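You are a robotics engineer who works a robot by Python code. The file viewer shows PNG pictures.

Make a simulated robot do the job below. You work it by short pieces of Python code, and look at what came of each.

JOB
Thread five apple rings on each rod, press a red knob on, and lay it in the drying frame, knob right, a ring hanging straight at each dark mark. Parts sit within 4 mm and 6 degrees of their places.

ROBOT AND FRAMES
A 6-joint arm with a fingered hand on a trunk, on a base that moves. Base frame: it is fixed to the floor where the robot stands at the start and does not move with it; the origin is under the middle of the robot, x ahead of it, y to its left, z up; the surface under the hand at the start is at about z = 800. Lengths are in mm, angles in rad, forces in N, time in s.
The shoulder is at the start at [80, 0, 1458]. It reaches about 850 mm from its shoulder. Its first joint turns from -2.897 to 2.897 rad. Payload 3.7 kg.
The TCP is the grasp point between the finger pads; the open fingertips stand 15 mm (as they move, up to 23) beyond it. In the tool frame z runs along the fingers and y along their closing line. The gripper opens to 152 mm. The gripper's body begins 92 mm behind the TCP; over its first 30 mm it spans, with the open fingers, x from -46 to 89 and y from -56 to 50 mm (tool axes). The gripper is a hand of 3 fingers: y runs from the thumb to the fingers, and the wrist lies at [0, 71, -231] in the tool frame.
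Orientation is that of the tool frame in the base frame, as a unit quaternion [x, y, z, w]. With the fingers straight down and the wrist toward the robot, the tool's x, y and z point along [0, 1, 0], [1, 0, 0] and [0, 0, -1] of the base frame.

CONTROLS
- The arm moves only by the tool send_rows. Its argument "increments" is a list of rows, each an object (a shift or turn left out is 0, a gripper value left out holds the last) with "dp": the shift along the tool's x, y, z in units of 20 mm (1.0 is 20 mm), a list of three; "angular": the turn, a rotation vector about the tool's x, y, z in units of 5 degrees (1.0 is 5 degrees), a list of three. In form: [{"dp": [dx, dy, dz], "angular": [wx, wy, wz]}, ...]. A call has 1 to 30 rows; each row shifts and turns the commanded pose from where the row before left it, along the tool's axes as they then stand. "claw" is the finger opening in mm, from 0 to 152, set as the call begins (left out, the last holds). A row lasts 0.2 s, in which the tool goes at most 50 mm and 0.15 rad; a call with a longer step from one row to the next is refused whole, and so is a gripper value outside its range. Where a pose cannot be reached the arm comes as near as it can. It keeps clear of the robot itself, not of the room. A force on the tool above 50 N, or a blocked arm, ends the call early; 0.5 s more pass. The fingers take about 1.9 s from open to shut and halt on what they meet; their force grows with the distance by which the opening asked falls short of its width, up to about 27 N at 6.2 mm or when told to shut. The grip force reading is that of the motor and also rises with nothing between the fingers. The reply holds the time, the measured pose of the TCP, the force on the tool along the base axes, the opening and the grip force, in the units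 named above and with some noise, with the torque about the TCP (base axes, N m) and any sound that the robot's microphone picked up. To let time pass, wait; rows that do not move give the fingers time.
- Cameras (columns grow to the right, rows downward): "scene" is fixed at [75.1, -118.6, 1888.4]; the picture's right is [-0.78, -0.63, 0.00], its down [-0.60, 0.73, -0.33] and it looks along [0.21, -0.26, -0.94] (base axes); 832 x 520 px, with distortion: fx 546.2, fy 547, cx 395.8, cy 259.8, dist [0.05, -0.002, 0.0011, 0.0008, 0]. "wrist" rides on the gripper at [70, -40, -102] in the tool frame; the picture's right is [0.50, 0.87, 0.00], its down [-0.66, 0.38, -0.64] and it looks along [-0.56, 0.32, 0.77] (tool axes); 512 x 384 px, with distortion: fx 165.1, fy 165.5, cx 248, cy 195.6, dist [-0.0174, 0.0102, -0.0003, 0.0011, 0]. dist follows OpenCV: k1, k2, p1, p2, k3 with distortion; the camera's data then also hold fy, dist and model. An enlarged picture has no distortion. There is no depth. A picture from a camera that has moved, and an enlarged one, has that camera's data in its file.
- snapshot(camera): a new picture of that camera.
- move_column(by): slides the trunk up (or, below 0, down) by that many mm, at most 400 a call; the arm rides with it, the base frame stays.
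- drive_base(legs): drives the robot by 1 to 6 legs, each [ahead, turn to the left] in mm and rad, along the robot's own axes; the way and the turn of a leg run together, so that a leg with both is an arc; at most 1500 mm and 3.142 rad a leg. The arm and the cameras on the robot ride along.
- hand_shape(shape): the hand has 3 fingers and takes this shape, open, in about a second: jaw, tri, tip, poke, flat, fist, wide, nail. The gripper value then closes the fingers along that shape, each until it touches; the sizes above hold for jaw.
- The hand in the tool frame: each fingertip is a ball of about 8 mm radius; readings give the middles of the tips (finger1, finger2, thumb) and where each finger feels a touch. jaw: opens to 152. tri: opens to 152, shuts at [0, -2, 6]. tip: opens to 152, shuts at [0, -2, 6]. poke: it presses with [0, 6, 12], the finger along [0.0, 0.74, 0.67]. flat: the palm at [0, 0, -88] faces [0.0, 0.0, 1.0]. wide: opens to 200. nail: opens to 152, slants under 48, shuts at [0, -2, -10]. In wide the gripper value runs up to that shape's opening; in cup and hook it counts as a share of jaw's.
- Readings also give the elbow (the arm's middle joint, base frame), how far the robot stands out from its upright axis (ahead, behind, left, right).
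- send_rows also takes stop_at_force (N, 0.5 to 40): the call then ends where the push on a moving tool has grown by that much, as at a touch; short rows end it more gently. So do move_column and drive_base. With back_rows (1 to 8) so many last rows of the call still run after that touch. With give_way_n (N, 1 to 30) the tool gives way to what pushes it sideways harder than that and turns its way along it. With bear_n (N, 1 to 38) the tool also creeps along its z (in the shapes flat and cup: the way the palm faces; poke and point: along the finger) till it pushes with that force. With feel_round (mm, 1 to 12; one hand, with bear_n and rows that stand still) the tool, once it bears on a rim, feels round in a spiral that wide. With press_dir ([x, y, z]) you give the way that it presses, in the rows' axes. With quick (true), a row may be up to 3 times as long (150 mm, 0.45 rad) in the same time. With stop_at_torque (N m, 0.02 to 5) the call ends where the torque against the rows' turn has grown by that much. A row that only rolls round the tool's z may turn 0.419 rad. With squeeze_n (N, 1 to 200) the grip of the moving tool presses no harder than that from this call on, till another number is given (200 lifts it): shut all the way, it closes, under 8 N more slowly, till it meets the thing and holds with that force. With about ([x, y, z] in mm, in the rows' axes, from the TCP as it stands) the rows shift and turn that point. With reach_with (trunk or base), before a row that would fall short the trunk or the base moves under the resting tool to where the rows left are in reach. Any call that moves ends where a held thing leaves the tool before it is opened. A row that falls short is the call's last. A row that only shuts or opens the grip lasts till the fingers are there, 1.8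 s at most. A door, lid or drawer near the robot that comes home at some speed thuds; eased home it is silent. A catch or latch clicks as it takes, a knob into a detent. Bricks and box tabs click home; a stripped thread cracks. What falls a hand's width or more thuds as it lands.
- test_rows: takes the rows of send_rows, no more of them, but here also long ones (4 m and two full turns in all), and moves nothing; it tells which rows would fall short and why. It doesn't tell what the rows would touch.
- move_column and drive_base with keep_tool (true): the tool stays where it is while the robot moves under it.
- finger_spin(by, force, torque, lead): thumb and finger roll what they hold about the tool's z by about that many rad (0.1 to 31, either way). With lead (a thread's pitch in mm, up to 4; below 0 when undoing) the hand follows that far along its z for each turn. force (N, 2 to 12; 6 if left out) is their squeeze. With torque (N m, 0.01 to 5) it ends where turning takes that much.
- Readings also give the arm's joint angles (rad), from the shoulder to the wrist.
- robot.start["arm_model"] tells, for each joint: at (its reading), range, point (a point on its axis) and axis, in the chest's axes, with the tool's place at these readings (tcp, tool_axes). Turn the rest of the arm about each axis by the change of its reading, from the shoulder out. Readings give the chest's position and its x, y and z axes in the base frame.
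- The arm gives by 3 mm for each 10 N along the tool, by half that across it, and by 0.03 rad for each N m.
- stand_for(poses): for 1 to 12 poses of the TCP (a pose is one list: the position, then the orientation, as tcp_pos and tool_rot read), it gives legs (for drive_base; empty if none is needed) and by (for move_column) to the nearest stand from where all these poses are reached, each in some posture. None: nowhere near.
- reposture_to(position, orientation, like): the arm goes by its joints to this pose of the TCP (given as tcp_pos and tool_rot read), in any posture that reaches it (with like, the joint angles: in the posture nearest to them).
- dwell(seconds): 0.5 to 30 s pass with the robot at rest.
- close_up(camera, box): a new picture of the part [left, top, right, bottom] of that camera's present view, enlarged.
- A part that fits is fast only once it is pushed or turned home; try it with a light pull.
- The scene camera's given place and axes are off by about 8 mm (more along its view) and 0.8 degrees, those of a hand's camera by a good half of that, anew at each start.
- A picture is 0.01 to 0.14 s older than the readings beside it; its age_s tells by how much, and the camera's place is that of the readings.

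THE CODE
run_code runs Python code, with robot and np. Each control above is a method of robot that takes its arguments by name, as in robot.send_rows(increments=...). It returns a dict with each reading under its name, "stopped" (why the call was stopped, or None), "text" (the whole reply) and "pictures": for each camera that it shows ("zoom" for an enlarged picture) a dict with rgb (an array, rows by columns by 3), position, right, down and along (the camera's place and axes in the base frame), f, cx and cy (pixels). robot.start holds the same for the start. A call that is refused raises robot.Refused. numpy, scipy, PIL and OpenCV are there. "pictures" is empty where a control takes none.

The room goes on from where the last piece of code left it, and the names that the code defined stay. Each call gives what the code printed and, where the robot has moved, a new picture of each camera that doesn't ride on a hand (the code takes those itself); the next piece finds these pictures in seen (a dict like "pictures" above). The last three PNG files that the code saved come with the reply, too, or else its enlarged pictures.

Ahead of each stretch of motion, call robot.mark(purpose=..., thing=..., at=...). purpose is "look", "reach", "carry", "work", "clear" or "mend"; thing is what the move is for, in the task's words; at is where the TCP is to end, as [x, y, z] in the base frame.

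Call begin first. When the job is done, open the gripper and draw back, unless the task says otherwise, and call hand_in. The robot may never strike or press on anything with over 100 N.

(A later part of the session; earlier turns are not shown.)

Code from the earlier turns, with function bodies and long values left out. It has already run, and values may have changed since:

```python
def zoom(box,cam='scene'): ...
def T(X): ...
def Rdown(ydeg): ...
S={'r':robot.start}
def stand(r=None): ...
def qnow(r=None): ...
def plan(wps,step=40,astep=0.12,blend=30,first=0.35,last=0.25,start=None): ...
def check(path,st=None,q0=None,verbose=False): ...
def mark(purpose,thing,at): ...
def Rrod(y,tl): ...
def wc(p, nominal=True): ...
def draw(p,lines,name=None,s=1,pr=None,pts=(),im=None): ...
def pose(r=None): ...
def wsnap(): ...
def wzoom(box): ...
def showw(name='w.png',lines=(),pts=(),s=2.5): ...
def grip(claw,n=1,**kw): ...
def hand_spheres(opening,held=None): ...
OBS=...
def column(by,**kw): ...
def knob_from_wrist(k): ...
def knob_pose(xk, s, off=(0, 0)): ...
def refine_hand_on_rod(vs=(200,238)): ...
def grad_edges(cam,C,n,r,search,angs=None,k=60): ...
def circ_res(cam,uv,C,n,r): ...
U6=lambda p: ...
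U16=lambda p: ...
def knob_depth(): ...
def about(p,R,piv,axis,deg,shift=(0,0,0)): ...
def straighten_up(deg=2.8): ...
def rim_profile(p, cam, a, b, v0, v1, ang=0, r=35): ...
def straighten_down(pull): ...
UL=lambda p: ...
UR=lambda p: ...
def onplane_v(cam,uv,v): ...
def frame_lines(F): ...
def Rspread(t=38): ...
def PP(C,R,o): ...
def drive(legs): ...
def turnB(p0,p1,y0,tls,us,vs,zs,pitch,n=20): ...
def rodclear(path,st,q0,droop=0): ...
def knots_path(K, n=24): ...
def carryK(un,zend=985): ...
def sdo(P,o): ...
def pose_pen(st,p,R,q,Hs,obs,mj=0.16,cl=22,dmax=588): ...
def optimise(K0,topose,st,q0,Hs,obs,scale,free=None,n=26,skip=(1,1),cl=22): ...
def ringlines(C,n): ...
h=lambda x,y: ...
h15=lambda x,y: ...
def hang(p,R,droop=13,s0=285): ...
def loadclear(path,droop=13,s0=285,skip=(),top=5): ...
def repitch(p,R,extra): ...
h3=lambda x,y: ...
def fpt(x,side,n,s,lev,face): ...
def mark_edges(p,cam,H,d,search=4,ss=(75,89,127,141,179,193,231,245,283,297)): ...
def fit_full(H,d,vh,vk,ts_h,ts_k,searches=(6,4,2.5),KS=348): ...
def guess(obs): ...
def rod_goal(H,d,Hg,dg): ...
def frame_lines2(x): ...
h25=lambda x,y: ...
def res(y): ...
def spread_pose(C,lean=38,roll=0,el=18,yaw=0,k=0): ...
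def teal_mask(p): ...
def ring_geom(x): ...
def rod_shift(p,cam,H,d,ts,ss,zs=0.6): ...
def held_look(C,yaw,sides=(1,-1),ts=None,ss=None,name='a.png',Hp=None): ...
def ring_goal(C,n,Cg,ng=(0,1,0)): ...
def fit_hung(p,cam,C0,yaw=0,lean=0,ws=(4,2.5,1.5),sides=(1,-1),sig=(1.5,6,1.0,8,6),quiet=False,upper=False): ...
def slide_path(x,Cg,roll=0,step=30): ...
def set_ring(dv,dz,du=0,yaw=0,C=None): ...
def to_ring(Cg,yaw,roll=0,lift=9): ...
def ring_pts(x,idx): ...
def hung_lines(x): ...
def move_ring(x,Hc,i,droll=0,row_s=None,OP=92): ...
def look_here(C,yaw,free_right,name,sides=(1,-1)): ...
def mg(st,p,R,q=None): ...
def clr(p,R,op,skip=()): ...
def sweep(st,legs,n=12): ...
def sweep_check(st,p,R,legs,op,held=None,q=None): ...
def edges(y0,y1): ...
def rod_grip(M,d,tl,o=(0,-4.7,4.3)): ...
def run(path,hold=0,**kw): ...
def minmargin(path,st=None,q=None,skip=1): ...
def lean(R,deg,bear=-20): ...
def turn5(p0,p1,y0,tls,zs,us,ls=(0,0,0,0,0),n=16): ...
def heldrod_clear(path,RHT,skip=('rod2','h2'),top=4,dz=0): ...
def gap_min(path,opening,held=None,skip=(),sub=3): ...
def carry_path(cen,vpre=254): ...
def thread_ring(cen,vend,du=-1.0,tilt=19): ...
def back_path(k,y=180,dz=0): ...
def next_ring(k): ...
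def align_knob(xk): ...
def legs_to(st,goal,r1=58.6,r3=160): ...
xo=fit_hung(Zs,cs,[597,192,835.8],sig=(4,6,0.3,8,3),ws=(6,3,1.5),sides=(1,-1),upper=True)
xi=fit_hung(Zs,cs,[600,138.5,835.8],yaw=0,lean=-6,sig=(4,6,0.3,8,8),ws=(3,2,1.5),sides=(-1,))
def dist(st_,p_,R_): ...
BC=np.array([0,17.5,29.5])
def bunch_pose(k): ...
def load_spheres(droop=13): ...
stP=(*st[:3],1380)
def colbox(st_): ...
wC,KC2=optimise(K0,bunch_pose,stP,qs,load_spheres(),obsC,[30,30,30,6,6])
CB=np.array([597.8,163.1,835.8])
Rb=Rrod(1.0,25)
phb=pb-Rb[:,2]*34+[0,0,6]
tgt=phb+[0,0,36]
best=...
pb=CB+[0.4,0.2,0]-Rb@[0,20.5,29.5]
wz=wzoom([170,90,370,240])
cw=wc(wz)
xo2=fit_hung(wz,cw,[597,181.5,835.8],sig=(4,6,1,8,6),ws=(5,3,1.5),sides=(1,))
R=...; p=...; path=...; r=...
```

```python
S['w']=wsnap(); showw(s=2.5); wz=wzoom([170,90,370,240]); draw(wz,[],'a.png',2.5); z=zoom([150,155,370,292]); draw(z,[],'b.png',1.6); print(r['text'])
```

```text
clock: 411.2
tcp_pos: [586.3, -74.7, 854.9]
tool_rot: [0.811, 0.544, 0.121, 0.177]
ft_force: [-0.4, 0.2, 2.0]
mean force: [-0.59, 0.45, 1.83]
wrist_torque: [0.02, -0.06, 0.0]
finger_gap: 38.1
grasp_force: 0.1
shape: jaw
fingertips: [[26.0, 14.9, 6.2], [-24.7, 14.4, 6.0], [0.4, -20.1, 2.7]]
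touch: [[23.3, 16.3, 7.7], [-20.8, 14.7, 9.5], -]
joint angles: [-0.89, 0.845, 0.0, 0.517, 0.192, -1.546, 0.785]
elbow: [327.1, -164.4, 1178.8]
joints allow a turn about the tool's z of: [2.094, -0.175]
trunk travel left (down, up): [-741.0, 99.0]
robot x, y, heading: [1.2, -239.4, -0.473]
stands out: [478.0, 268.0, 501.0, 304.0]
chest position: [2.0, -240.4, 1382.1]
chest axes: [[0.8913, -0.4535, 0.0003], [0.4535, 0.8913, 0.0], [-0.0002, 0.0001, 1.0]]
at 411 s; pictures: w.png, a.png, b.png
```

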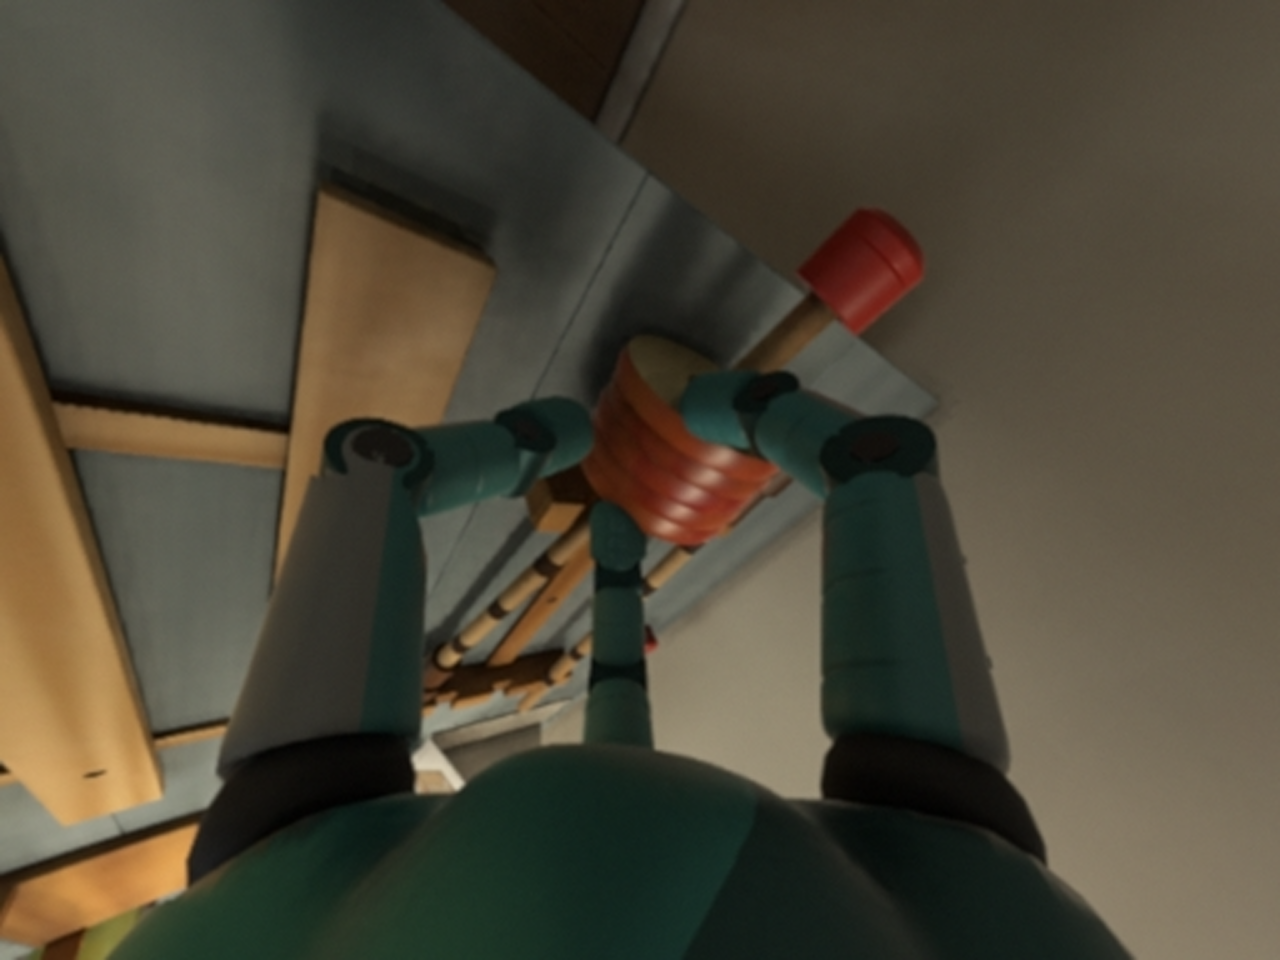

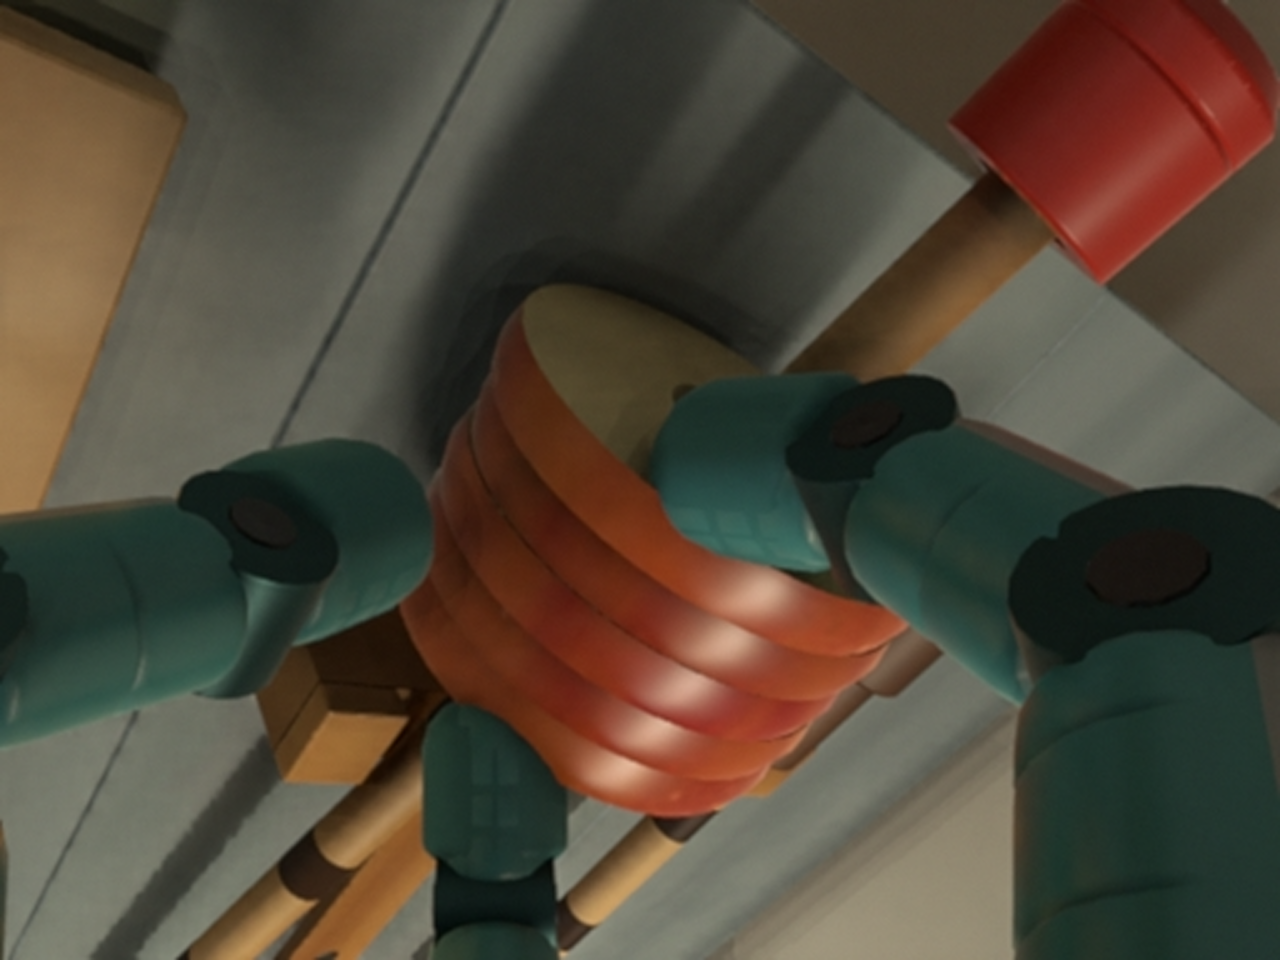

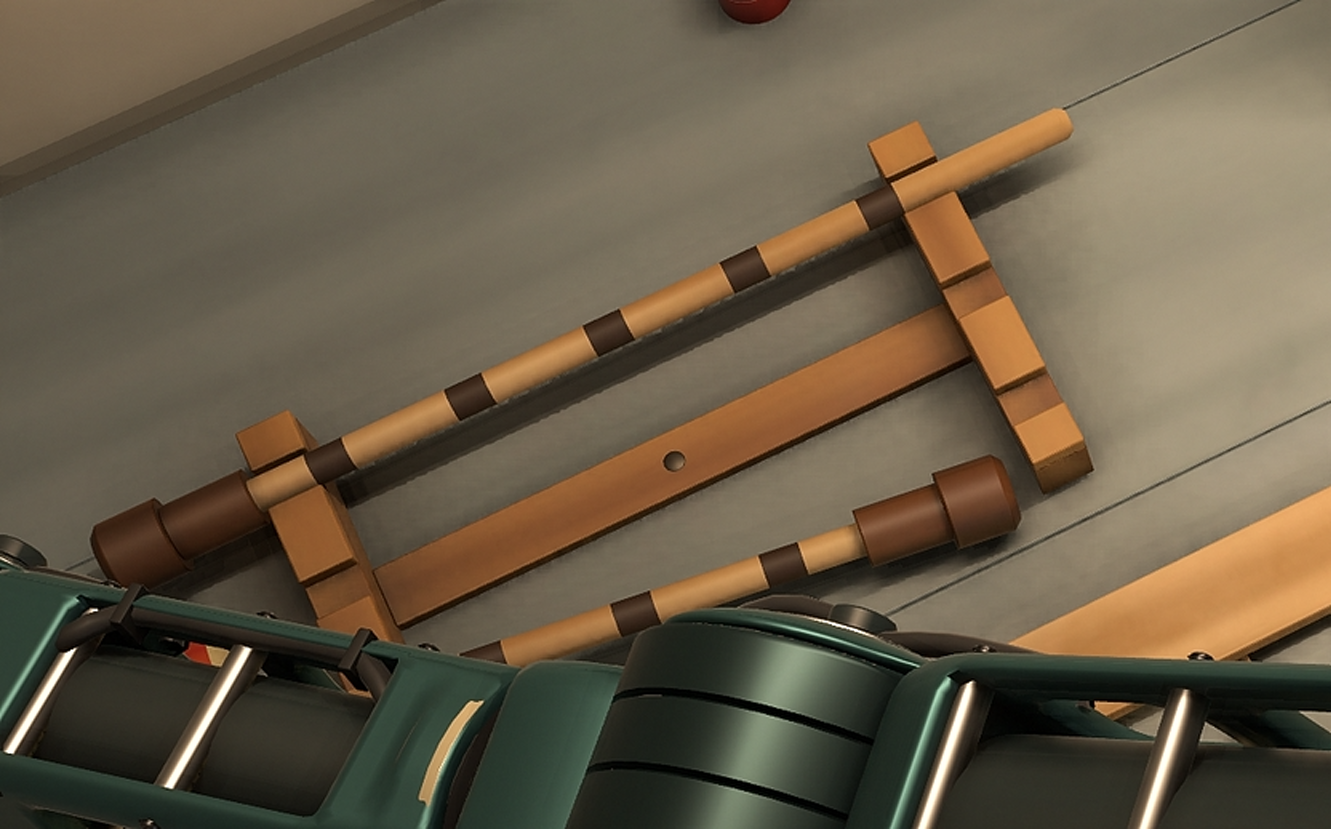

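```python
cw=wc(wz); p,R=pose()
for u0 in (606,612):
    xo2=fit_hung(wz,cw,[u0,182,835.8],sig=(5,6,0.5,8,6),ws=(6,3,2,1.5),sides=(1,)); print(R.T@(xo2[:3]-p))
xi2=fit_hung(wz,cw,[xo2[0],xo2[1]-36,835.8],sig=(5,3,0.5,5,4),ws=(4,2,1.5),sides=(-1,),upper=True); print(R.T@(xi2[:3]-p))
draw(wz,hung_lines(xo2)+hung_lines(xi2),'a.png',2.5,pts=[p+R@np.array(t) for t in r['fingertips']]+[p+R@np.array(t) for t in r['touch'][:2]])
r2=robot.dwell(seconds=0.5); print(r2['fingertips'],r2['touch'],r2['finger_gap'],r2['grasp_force'],r2['mean force'] if 'mean force' in r2 else r2['ft_force'])
```

```text
ring [604.  183.4 835.8] yaw -3.3 lean 0.1 n 38 inl 1.0
[19.86 26.16 32.4 ]
  ring [604.  183.4 835.8] yaw -3.3 lean 0.0 n 38 inl 0.98
[19.87 26.16 32.4 ]
  ring [608.1 143.6 835.9] yaw 2.0 lean -5.5 n 16 inl 0.86
[-20.07  29.31  33.61]
[[25.4, 14.4, 7.6], [-26.0, 14.8, 6.8], [0.4, -27.5, 5.9]] [[22.7, 16.5, 8.9], [-22.0, 14.7, 7.3], None] 37.4 0.0 [-0.44, 1.25, 1.53]
at 412 s; pictures: scene, a.png
```

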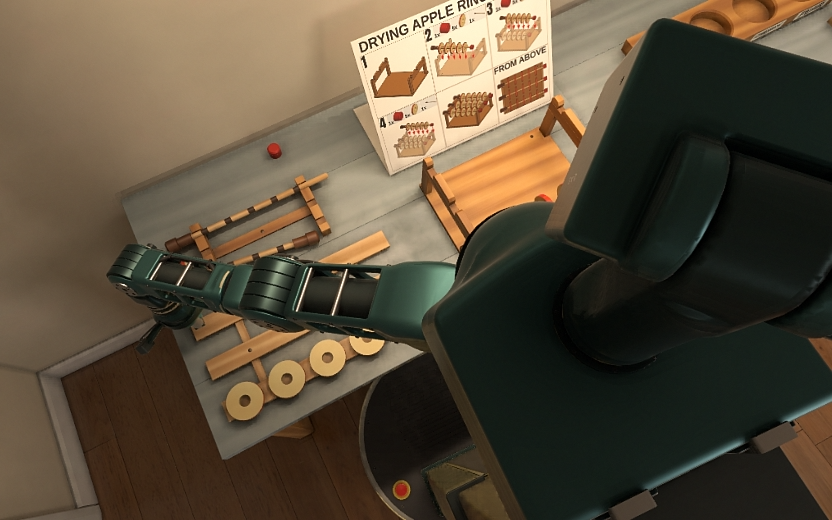

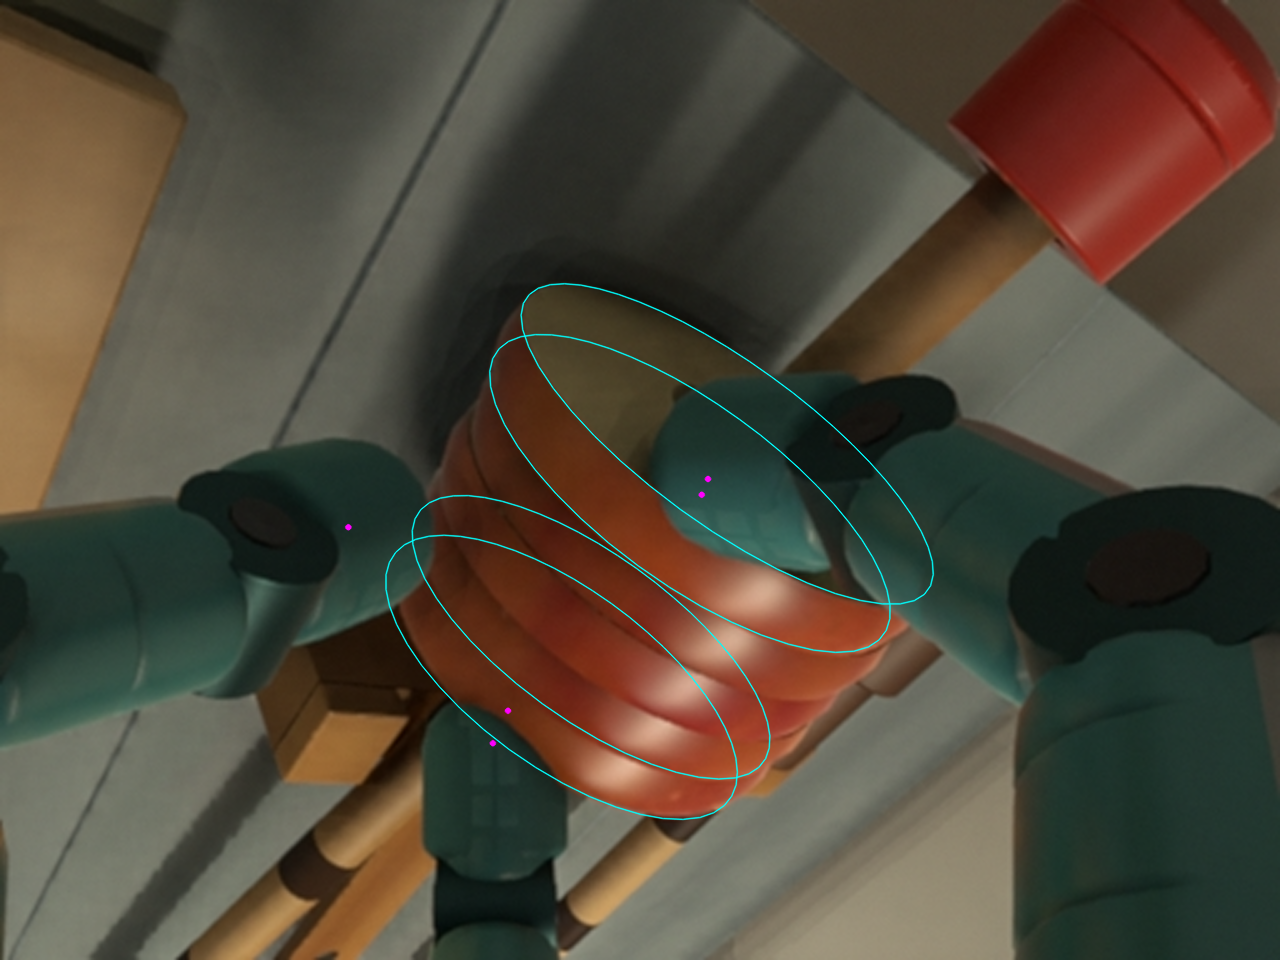

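```python
mark('mend','row of rings that rolled out of the pinch',pb+Rb[:,2]*11)
r=grip(62)
def row_look(u0,name='a.png'):
    wz=wzoom([170,90,370,240]); cw=wc(wz); p,R=pose()
    xo2=fit_hung(wz,cw,[u0,182.5,835.8],sig=(5,6,0.5,8,6),ws=(6,3,2,1.5),sides=(1,))
    xi2=fit_hung(wz,cw,[xo2[0],xo2[1]-37,835.8],sig=(4,2,0.3,3,1),ws=(4,2,1.5),sides=(-1,),upper=True); print('  in tool',R.T@(xo2[:3]-p),R.T@(xi2[:3]-p))
    draw(wz,hung_lines(xo2)+hung_lines(xi2),name,2.5); return xo2,xi2
xo2,xi2=row_look(604)
```

```text
t 412.9 p [566.94 162.73 853.96] z [ 0.42  0.01 -0.91] y [0.91 0.02 0.42] F [ 0.91 -0.59  0.  ] M [-0.02 -0.01 -0.02] gap 62.5 grip 0.0 stopped None
   mean force: [0.04, 0.48, 0.16]
   tips [[34.2, 20.7, 5.6], [-34.2, 20.8, 6.1], [0.0, -38.6, 6.6]]
  ring [603.4 183.5 836.2] yaw -3.6 lean -0.2 n 53 inl 1.0
  ring [607.6 142.2 835.8] yaw -0.8 lean -5.5 n 28 inl 0.85
  in tool [20.14 25.96 31.52] [-21.21  28.99  33.33]
at 413 s; pictures: scene, a.png
```

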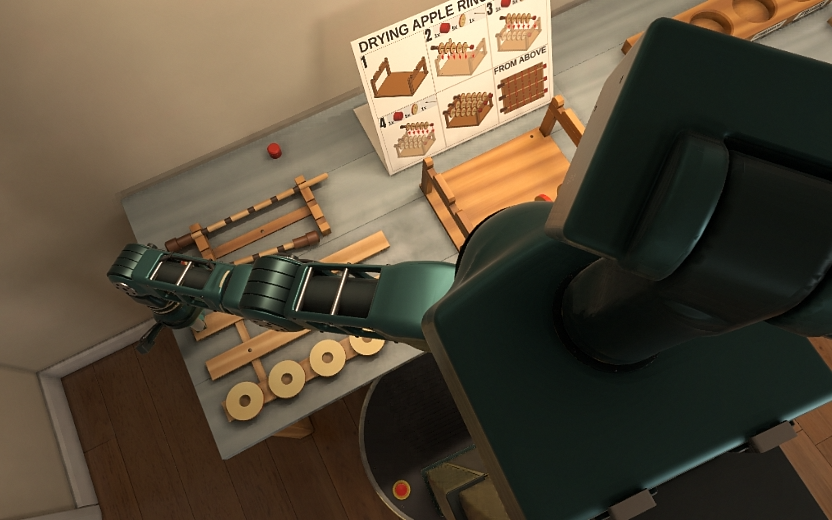

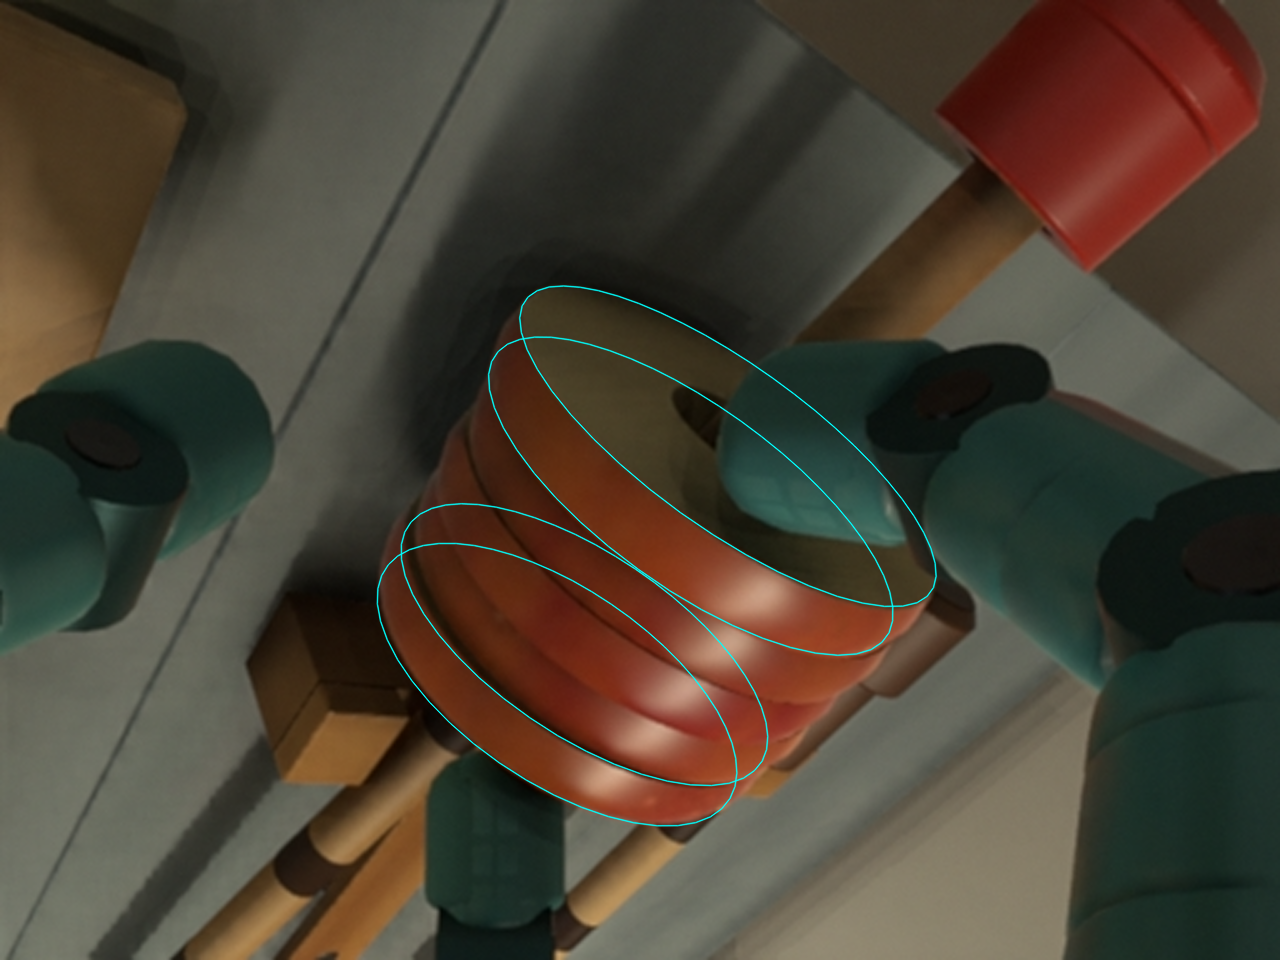

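```python
import inspect
p,R=pose(); print(p,stand(),np.degrees(qnow()))
xo2,xi2=row_look(604)
print(xo2,xi2)
ws=wsnap(); showw(ws,'b.png') if False else None
from PIL import Image
Image.fromarray(ws['rgb']).resize((1024,768)).save('b.png')
z=zoom([200,60,600,360]); Image.fromarray(z['rgb']).save('c.png')
for dzt in (8,10):
    pn=p+R@[0,2.5,dzt]; print(pn,dist(stand(),pn,R),mg(stand(),pn,R,qnow()),clr(pn,R,62,skip=('bunch',)))
print(OBS.keys())
```

```text
[566.94 162.73 853.96] (np.float64(97.211422022503), np.float64(-219.88146676871793), np.float64(-0.06460342790513594), np.float64(1382.0999999999997)) [-50.99  48.47  29.28  11.   -88.52  44.98]
  ring [603.2 183.6 836.4] yaw -3.6 lean -0.3 n 53 inl 0.98
  ring [607.5 142.4 835.8] yaw -0.9 lean -5.3 n 28 inl 0.85
  in tool [20.2  25.88 31.34] [-21.08  28.94  33.3 ]
[603.21 183.58 836.36  -3.61  -0.25] [607.53 142.37 835.83  -0.91  -5.29]
[572.56 162.84 847.75] 607 None (1, 'work')
[573.4  162.85 845.93] 609 None (-1, 'work')
dict_keys(['table', 'barL', 'barR', 'wall', 'card', 'railL', 'railR', 'rod3', 'h3', 'ring0', 'ring1', 'ring2', 'ring3', 'ring4', 'slat0', 'slat1', 'slat2', 'k2', 'bottles', 'rodF0', 'knobF0', 'hF0', 'card2', 'card3', 'strip', 'work', 'wk', 'bunch', 'rowF0'])
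at 413 s; pictures: a.png, b.png, c.png
```

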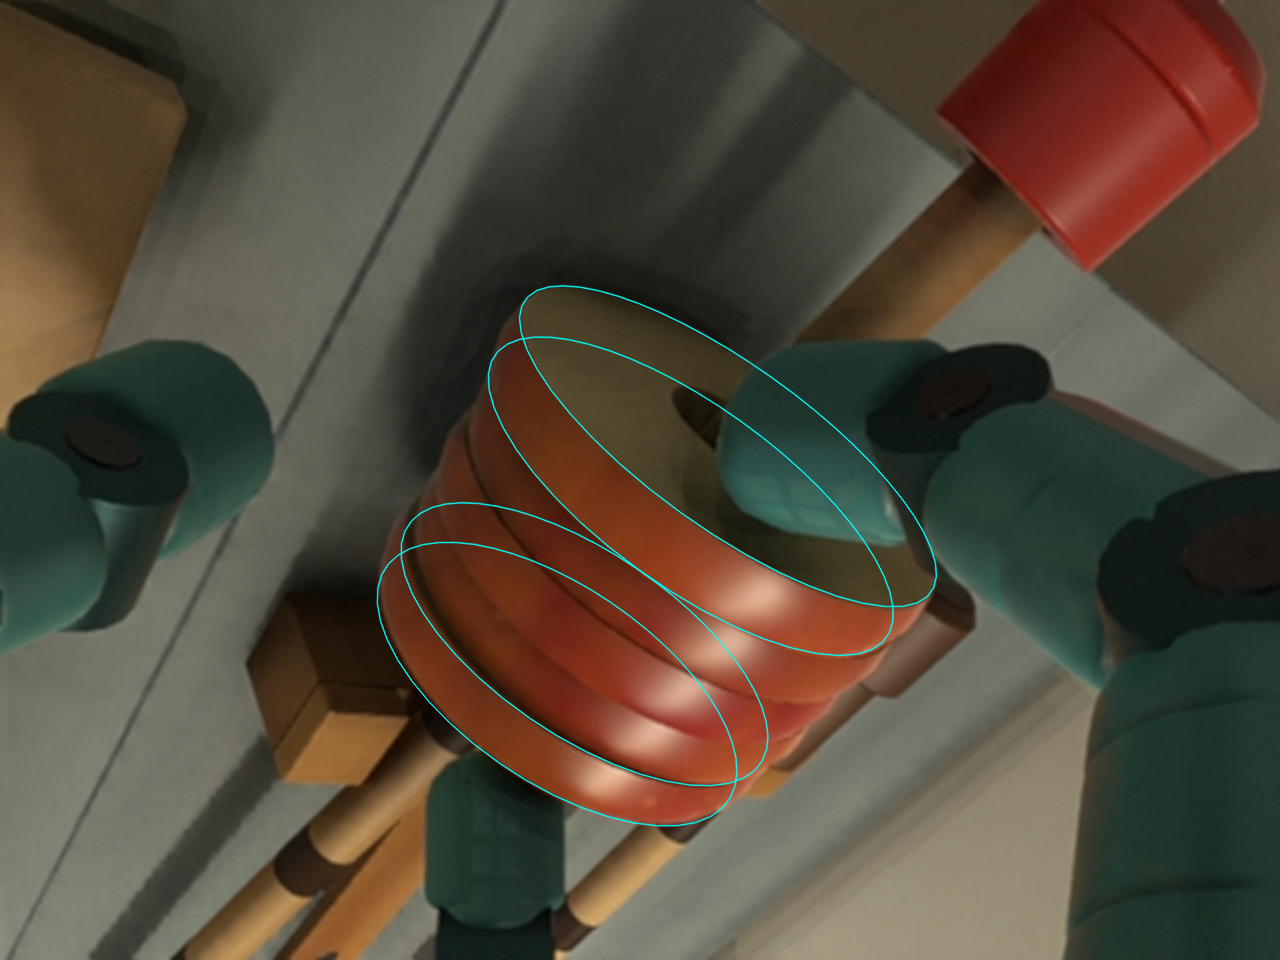

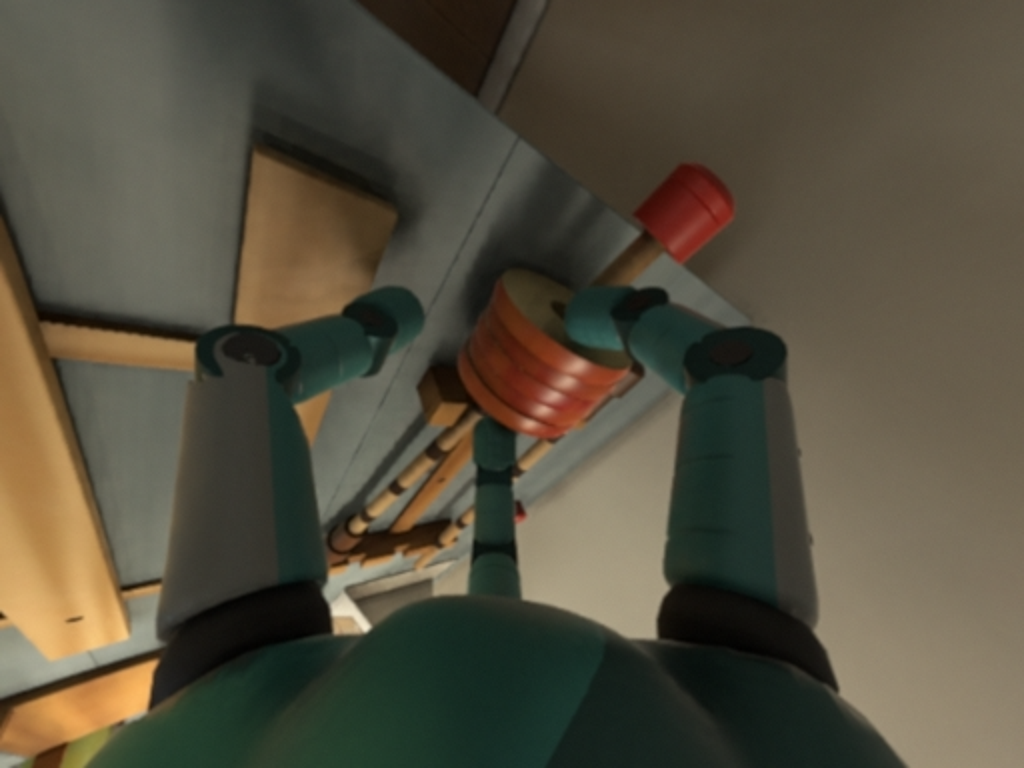

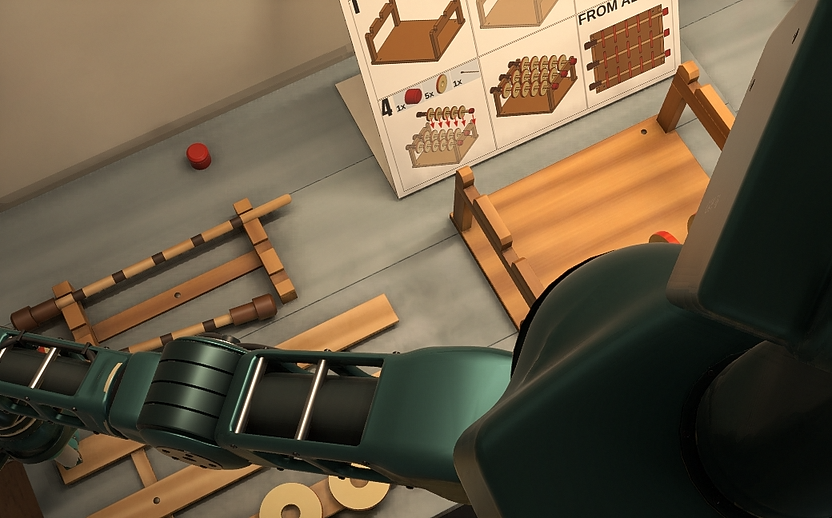

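```python
p,R=pose(); st=stand()
Cm=(xo2[:3]+xi2[:3])/2; Cm[0]-=0.3; Cm[2]=835.8; print(Cm)
print(OBS['work'],OBS['barL'])
for tl in (25,26,27,28):
    Rn=Rrod(2,tl); pn=Cm-Rn@[0,24.0,22.8]
    for dz in (-8,-10,-12):
        s2=(st[0],st[1],st[2],st[3]+dz)
        print(tl,dz,pn,dist(s2,pn,Rn),mg(s2,pn,Rn,qnow()),clr(pn,Rn,62,skip=('bunch','work')),clr(pn,Rn,48,skip=('bunch','work')))
print(S['r']['text'])
```

```text
[605.07 162.98 835.8 ]
('c', array([ 603.03, -116.4 ,  814.8 ]), array([597.63, 246.8 , 837.8 ]), 6) ('b', 574, 713, 95, 115, 801.8, 829.8)
25 -8 [573.7  161.88 846.32] 603 0.43 (9, 'slat2') (12, 'slat2')
25 -10 [573.7  161.88 846.32] 602 0.45 (9, 'slat2') (12, 'slat2')
25 -12 [573.7  161.88 846.32] 601 0.45 (9, 'slat2') (12, 'slat2')
26 -8 [573.52 161.87 845.77] 601 0.47 (7, 'slat2') (10, 'slat2')
26 -10 [573.52 161.87 845.77] 600 0.46 (7, 'slat2') (10, 'slat2')
26 -12 [573.52 161.87 845.77] 599 0.44 (7, 'slat2') (10, 'slat2')
27 -8 [573.35 161.87 845.22] 599 0.46 (6, 'slat2') (9, 'slat2')
27 -10 [573.35 161.87 845.22] 598 0.45 (6, 'slat2') (9, 'slat2')
27 -12 [573.35 161.87 845.22] 597 0.44 (6, 'slat2') (9, 'slat2')
28 -8 [573.19 161.86 844.66] 597 0.46 (5, 'slat2') (8, 'slat2')
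28 -10 [573.19 161.86 844.66] 596 0.45 (5, 'slat2') (8, 'slat2')
28 -12 [573.19 161.86 844.66] 595 0.44 (5, 'slat2') (8, 'slat2')
clock: 412.9
tcp_pos: [585.5, -74.8, 853.0]
tool_rot: [0.811, 0.544, 0.121, 0.178]
ft_force: [0.6, -0.9, 0.0]
mean force: [0.04, 0.48, 0.16]
wrist_torque: [-0.02, 0.0, -0.02]
finger_gap: 62.5
grasp_force: 0.0
shape: jaw
fingertips: [[34.2, 20.7, 5.6], [-34.2, 20.8, 6.1], [0.0, -38.6, 6.6]]
joint angles: [-0.89, 0.846, 0.0, 0.511, 0.192, -1.545, 0.785]
elbow: [329.6, -165.1, 1181.5]
joints allow a turn about the tool's z of: [2.094, -0.175]
trunk travel left (down, up): [-741.0, 99.0]
robot x, y, heading: [1.2, -239.4, -0.473]
stands out: [483.0, 268.0, 501.0, 304.0]
chest position: [2.4, -240.4, 1382.1]
chest axes: [[0.8912, -0.4537, 0.0], [0.4537, 0.8912, -0.0002], [0.0001, 0.0002, 1.0]]
at 413 s; pictures: none, as the robot has not moved
```

```python
Rb=Rrod(1.5,26); pb=Cm-Rb@[0,24.0,22.8]+[0,0.5,0]
mark('reach','rod with its five apple rings',pb)
r=column(-7)
path=plan([(pb,Rb)],step=8); check(path)
r=run(path,hold=1,stop_at_force=4)
print(r['stopped'])
if not r['stopped']:
    r=grip(48,squeeze_n=5)
    xo2,xi2=row_look(604)
```

```text
t 413.7 p [567.74 162.31 846.87] z [ 0.42  0.01 -0.91] y [0.91 0.02 0.42] F [ 0.09 -0.72  0.3 ] M [0.01 0.03 0.  ] gap 62.3 grip 0.1 stopped None
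   stand [  98.67 -221.     -0.06 1373.6 ]
rows 3 margin 0.45 at (1, [-51, 48, 31, 11, -89, 45]) elbow z 1170 min elbow bend 0.51 max dq 0.02 end q [-51.  48.  29.  10. -88.  45.]
t 414.7 p [573.9  162.77 845.72] z [ 0.44  0.01 -0.9 ] y [0.9  0.02 0.44] F [0.39 0.6  0.4 ] M [-0.01 -0.    0.01] gap 62.3 grip 0.1 stopped None
   err [ 1.12  0.35 -0.15] [0.13 0.03 0.07]
None
t 415.8 p [574.01 162.75 845.62] z [ 0.44  0.01 -0.9 ] y [0.9  0.02 0.44] F [-0.41 -0.07  0.6 ] M [ 0.02 -0.01 -0.05] gap 48.8 grip 0.0 stopped None
   mean force: [0.26, 0.01, 0.41] | touch: [[22.8, 16.8, 5.6], [-22.9, 16.9, 5.7], -]
   tips [[29.3, 17.0, 6.1], [-29.7, 17.1, 6.5], [0.0, -31.9, 6.1]]
  ring [603.2 182.8 835.9] yaw -3.5 lean 0.2 n 49 inl 1.0
  ring [606.1 145.8 835.8] yaw -5.6 lean -0.2 n 26 inl 0.9
  in tool [19.23 22.53 21.76] [-17.87  24.18  22.62]
at 416 s; pictures: scene, a.png
```

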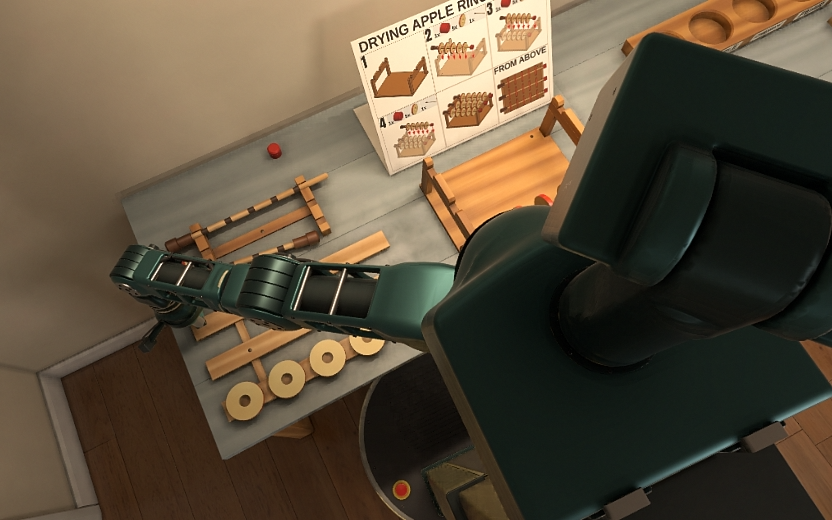

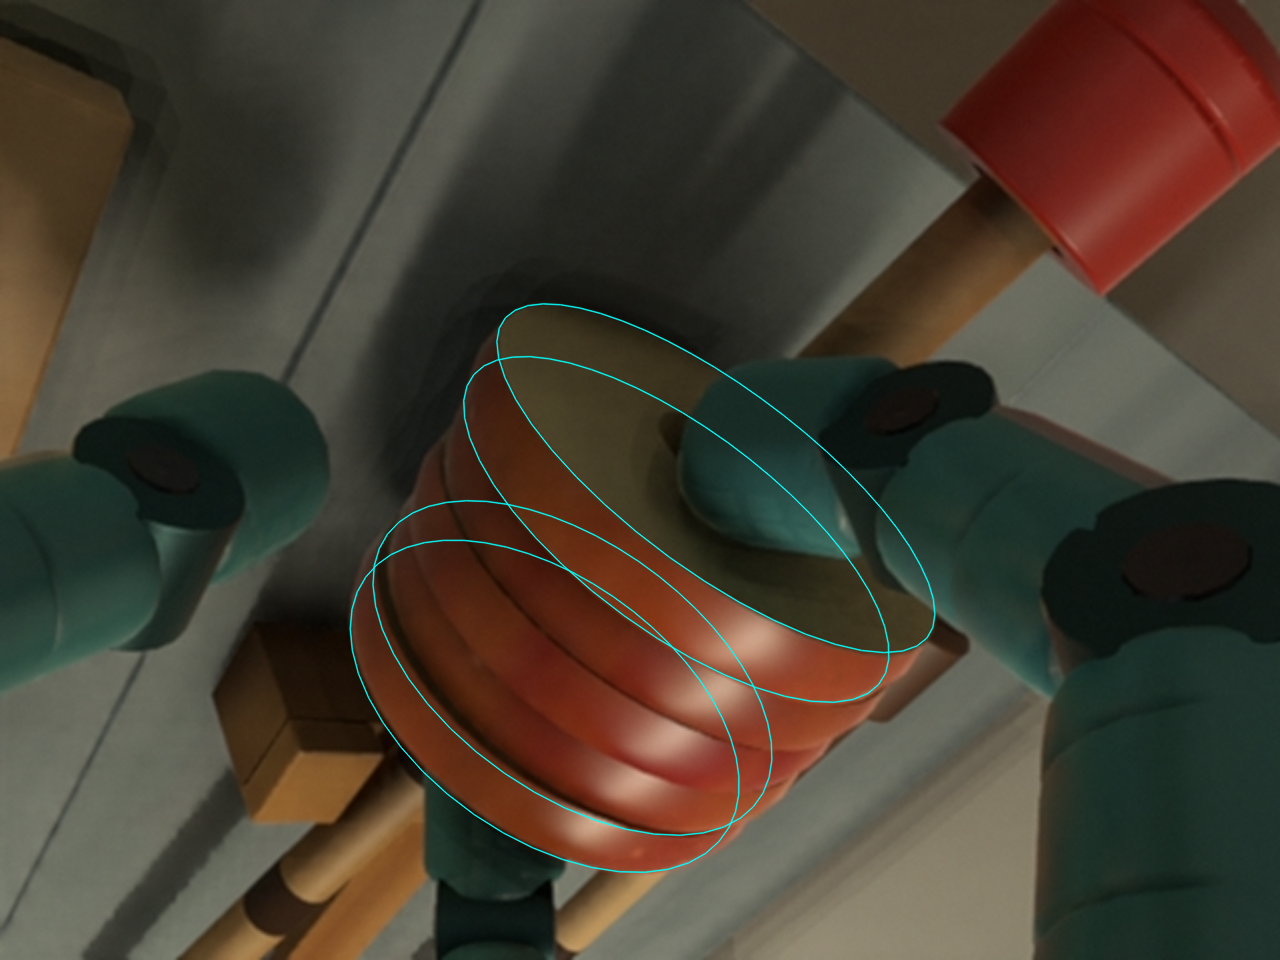

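```python
r=grip(38,squeeze_n=9)
xo2,xi2=row_look(604)
```

```text
t 417.3 p [574.02 162.68 845.52] z [ 0.44  0.01 -0.9 ] y [0.9  0.02 0.44] F [-0.1  -0.26 -0.1 ] M [ 0.01  0.   -0.03] gap 39.3 grip 0.0 stopped None
   mean force: [-0.07, 0.05, 0.24]
   tips [[22.6, 13.4, 6.3], [-23.0, 13.1, 6.5], [-0.1, -27.5, 6.3]]
  too few edges
  ring [608.6 160.3 835.8] yaw 1.5 lean 0.1 n 8 inl 0.77
  in tool [35.75 28.06 24.48] [-3.26 26.8  23.81]
at 417 s; pictures: scene, a.png
```

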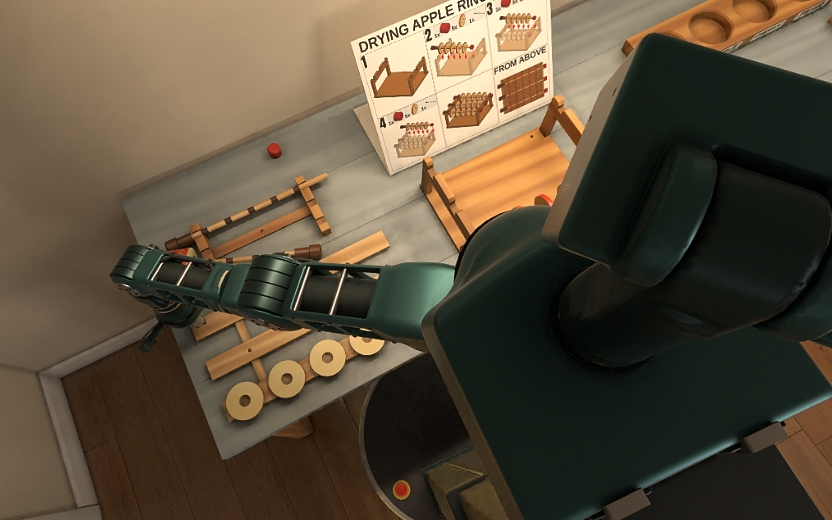

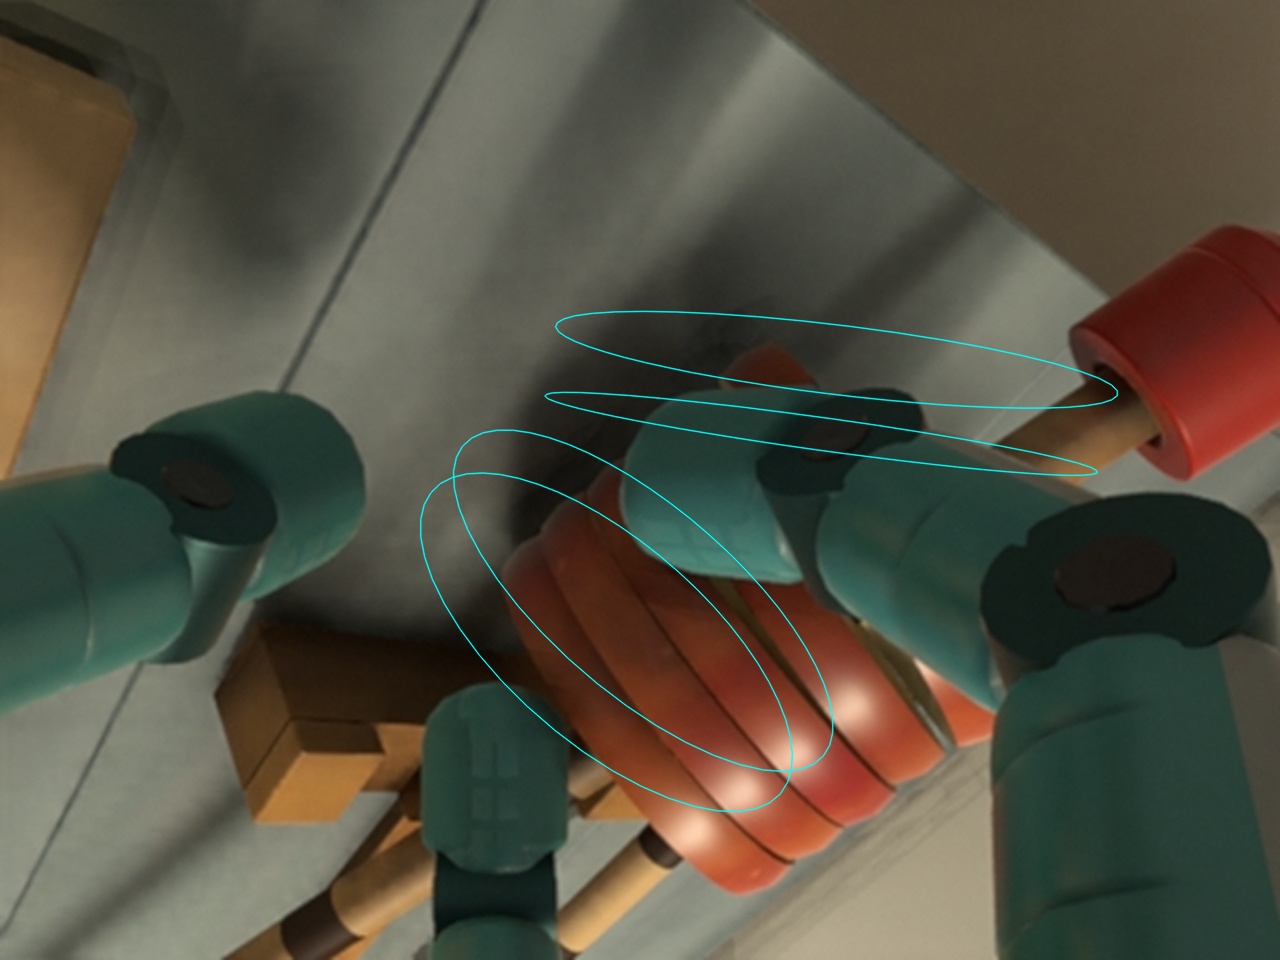

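```python
ws=wsnap(); Image.fromarray(ws['rgb']).resize((1280,960),Image.LANCZOS).save('a.png')
wz=wzoom([190,130,370,265]); Image.fromarray(wz['rgb']).resize((1280,960),Image.LANCZOS).save('b.png')
z=zoom([140,160,360,300]); Image.fromarray(z['rgb']).resize((1320,840),Image.LANCZOS).save('c.png')
for k,v in OBS.items(): print(k,v)
print(hand_spheres(16))
```

```text
table ('b', 258, 858, -775, 228, 770.8, 800.8)
barL ('b', 574, 713, 95, 115, 801.8, 829.8)
barR ('b', 574, 713, -145, -125, 801.8, 829.8)
wall ('b', 858, 900, -1500, 900, 0, 2000)
card ('b', 635, 830, -750, -318, 801.8, 880)
railL ('b', 340, 577, -376, -362.5, 800.8, 936)
railR ('b', 340, 577, -676.5, -663, 800.8, 936)
rod3 ('c', [688.5, 172, 829.8], [688.5, -192, 829.8], 6)
h3 ('c', [688.5, 172, 829.8], [688.5, 118, 829.8], 14)
ring0 ('c', array([333.46, 148.49, 813.9 ]), array([333.46, 148.49, 823.9 ]), 35)
ring1 ('c', array([333.17,  62.49, 813.9 ]), array([333.17,  62.49, 823.9 ]), 35)
ring2 ('c', array([332.88, -23.51, 813.9 ]), array([332.88, -23.51, 823.9 ]), 35)
ring3 ('c', array([ 332.6 , -109.51,  813.9 ]), array([ 332.6 , -109.51,  823.9 ]), 35)
ring4 ('c', array([ 332.31, -195.51,  813.9 ]), array([ 332.31, -195.51,  823.9 ]), 35)
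slat0 ('b', np.float64(313.883514090022), np.float64(351.883514090022), -238, 190, 800.8, 813.8)
slat1 ('b', np.float64(399.88303680540696), np.float64(437.88303680540696), -238, 190, 800.8, 813.8)
slat2 ('b', np.float64(485.8825595207919), np.float64(523.8825595207919), -238, 190, 800.8, 813.8)
k2 ('c', array([ 806.65, -115.79,  800.8 ]), array([ 806.65, -115.79,  825.3 ]), 14)
bottles ('b', 280, 560, -1000, -785, 800.8, 1060.8)
rodF0 ('c', [369, -333.4, 925.0], [369, -705.4, 925.0], 6)
knobF0 ('c', [368.3, -681.7, 925.5], [368.3, -705.7, 925.5], 14)
hF0 ('c', [368.5, -332.7, 925.5], [368.5, -386.7, 925.5], 14)
card2 ('b', 657, 808, -750, -318, 880, 980)
card3 ('b', 686, 778, -750, -318, 980, 1135)
strip ('b', 629, 659, -125, 95, 800.8, 809)
work ('c', array([ 603.03, -116.4 ,  814.8 ]), array([597.63, 246.8 , 837.8 ]), 6)
wk ('c', array([596.33, 231.  , 836.8 ]), array([595.83, 255.  , 838.32]), 14)
bunch ('c', [598.8, 133.5, 835.8], [596.6, 192.7, 835.8], 35)
rowF0 ('c', [369, -410.4, 920], [369, -628.4, 920], 35)
[[  13.86    8.      6.      9.5 ]
 [  27.67   15.97  -10.     11.  ]
 [  39.16   22.61  -25.     11.  ]
 [  50.65   29.24  -40.     12.  ]
 [  44.81   25.87  -64.     12.  ]
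 [  38.97   22.5   -88.     13.  ]
 [ -13.86    8.      6.      9.5 ]
 [ -27.67   15.97  -10.     11.  ]
 [ -39.16   22.61  -25.     11.  ]
 [ -50.65   29.24  -40.     12.  ]
 [ -44.81   25.87  -64.     12.  ]
 [ -38.97   22.5   -88.     13.  ]
 [  -0.    -16.      6.      9.5 ]
 [  -0.    -31.95  -10.     11.  ]
 [  -0.    -45.22  -25.     11.  ]
 [  -0.    -58.49  -40.     12.  ]
 [  -0.    -51.75  -64.     12.  ]
 [  -0.    -45.    -88.     13.  ]
 [   0.      0.   -118.     50.  ]
 [   0.     20.   -165.     45.  ]
 [   0.     71.   -231.     62.  ]
 [  76.    -44.   -110.     20.  ]]
at 417 s; pictures: a.png, b.png, c.png
```

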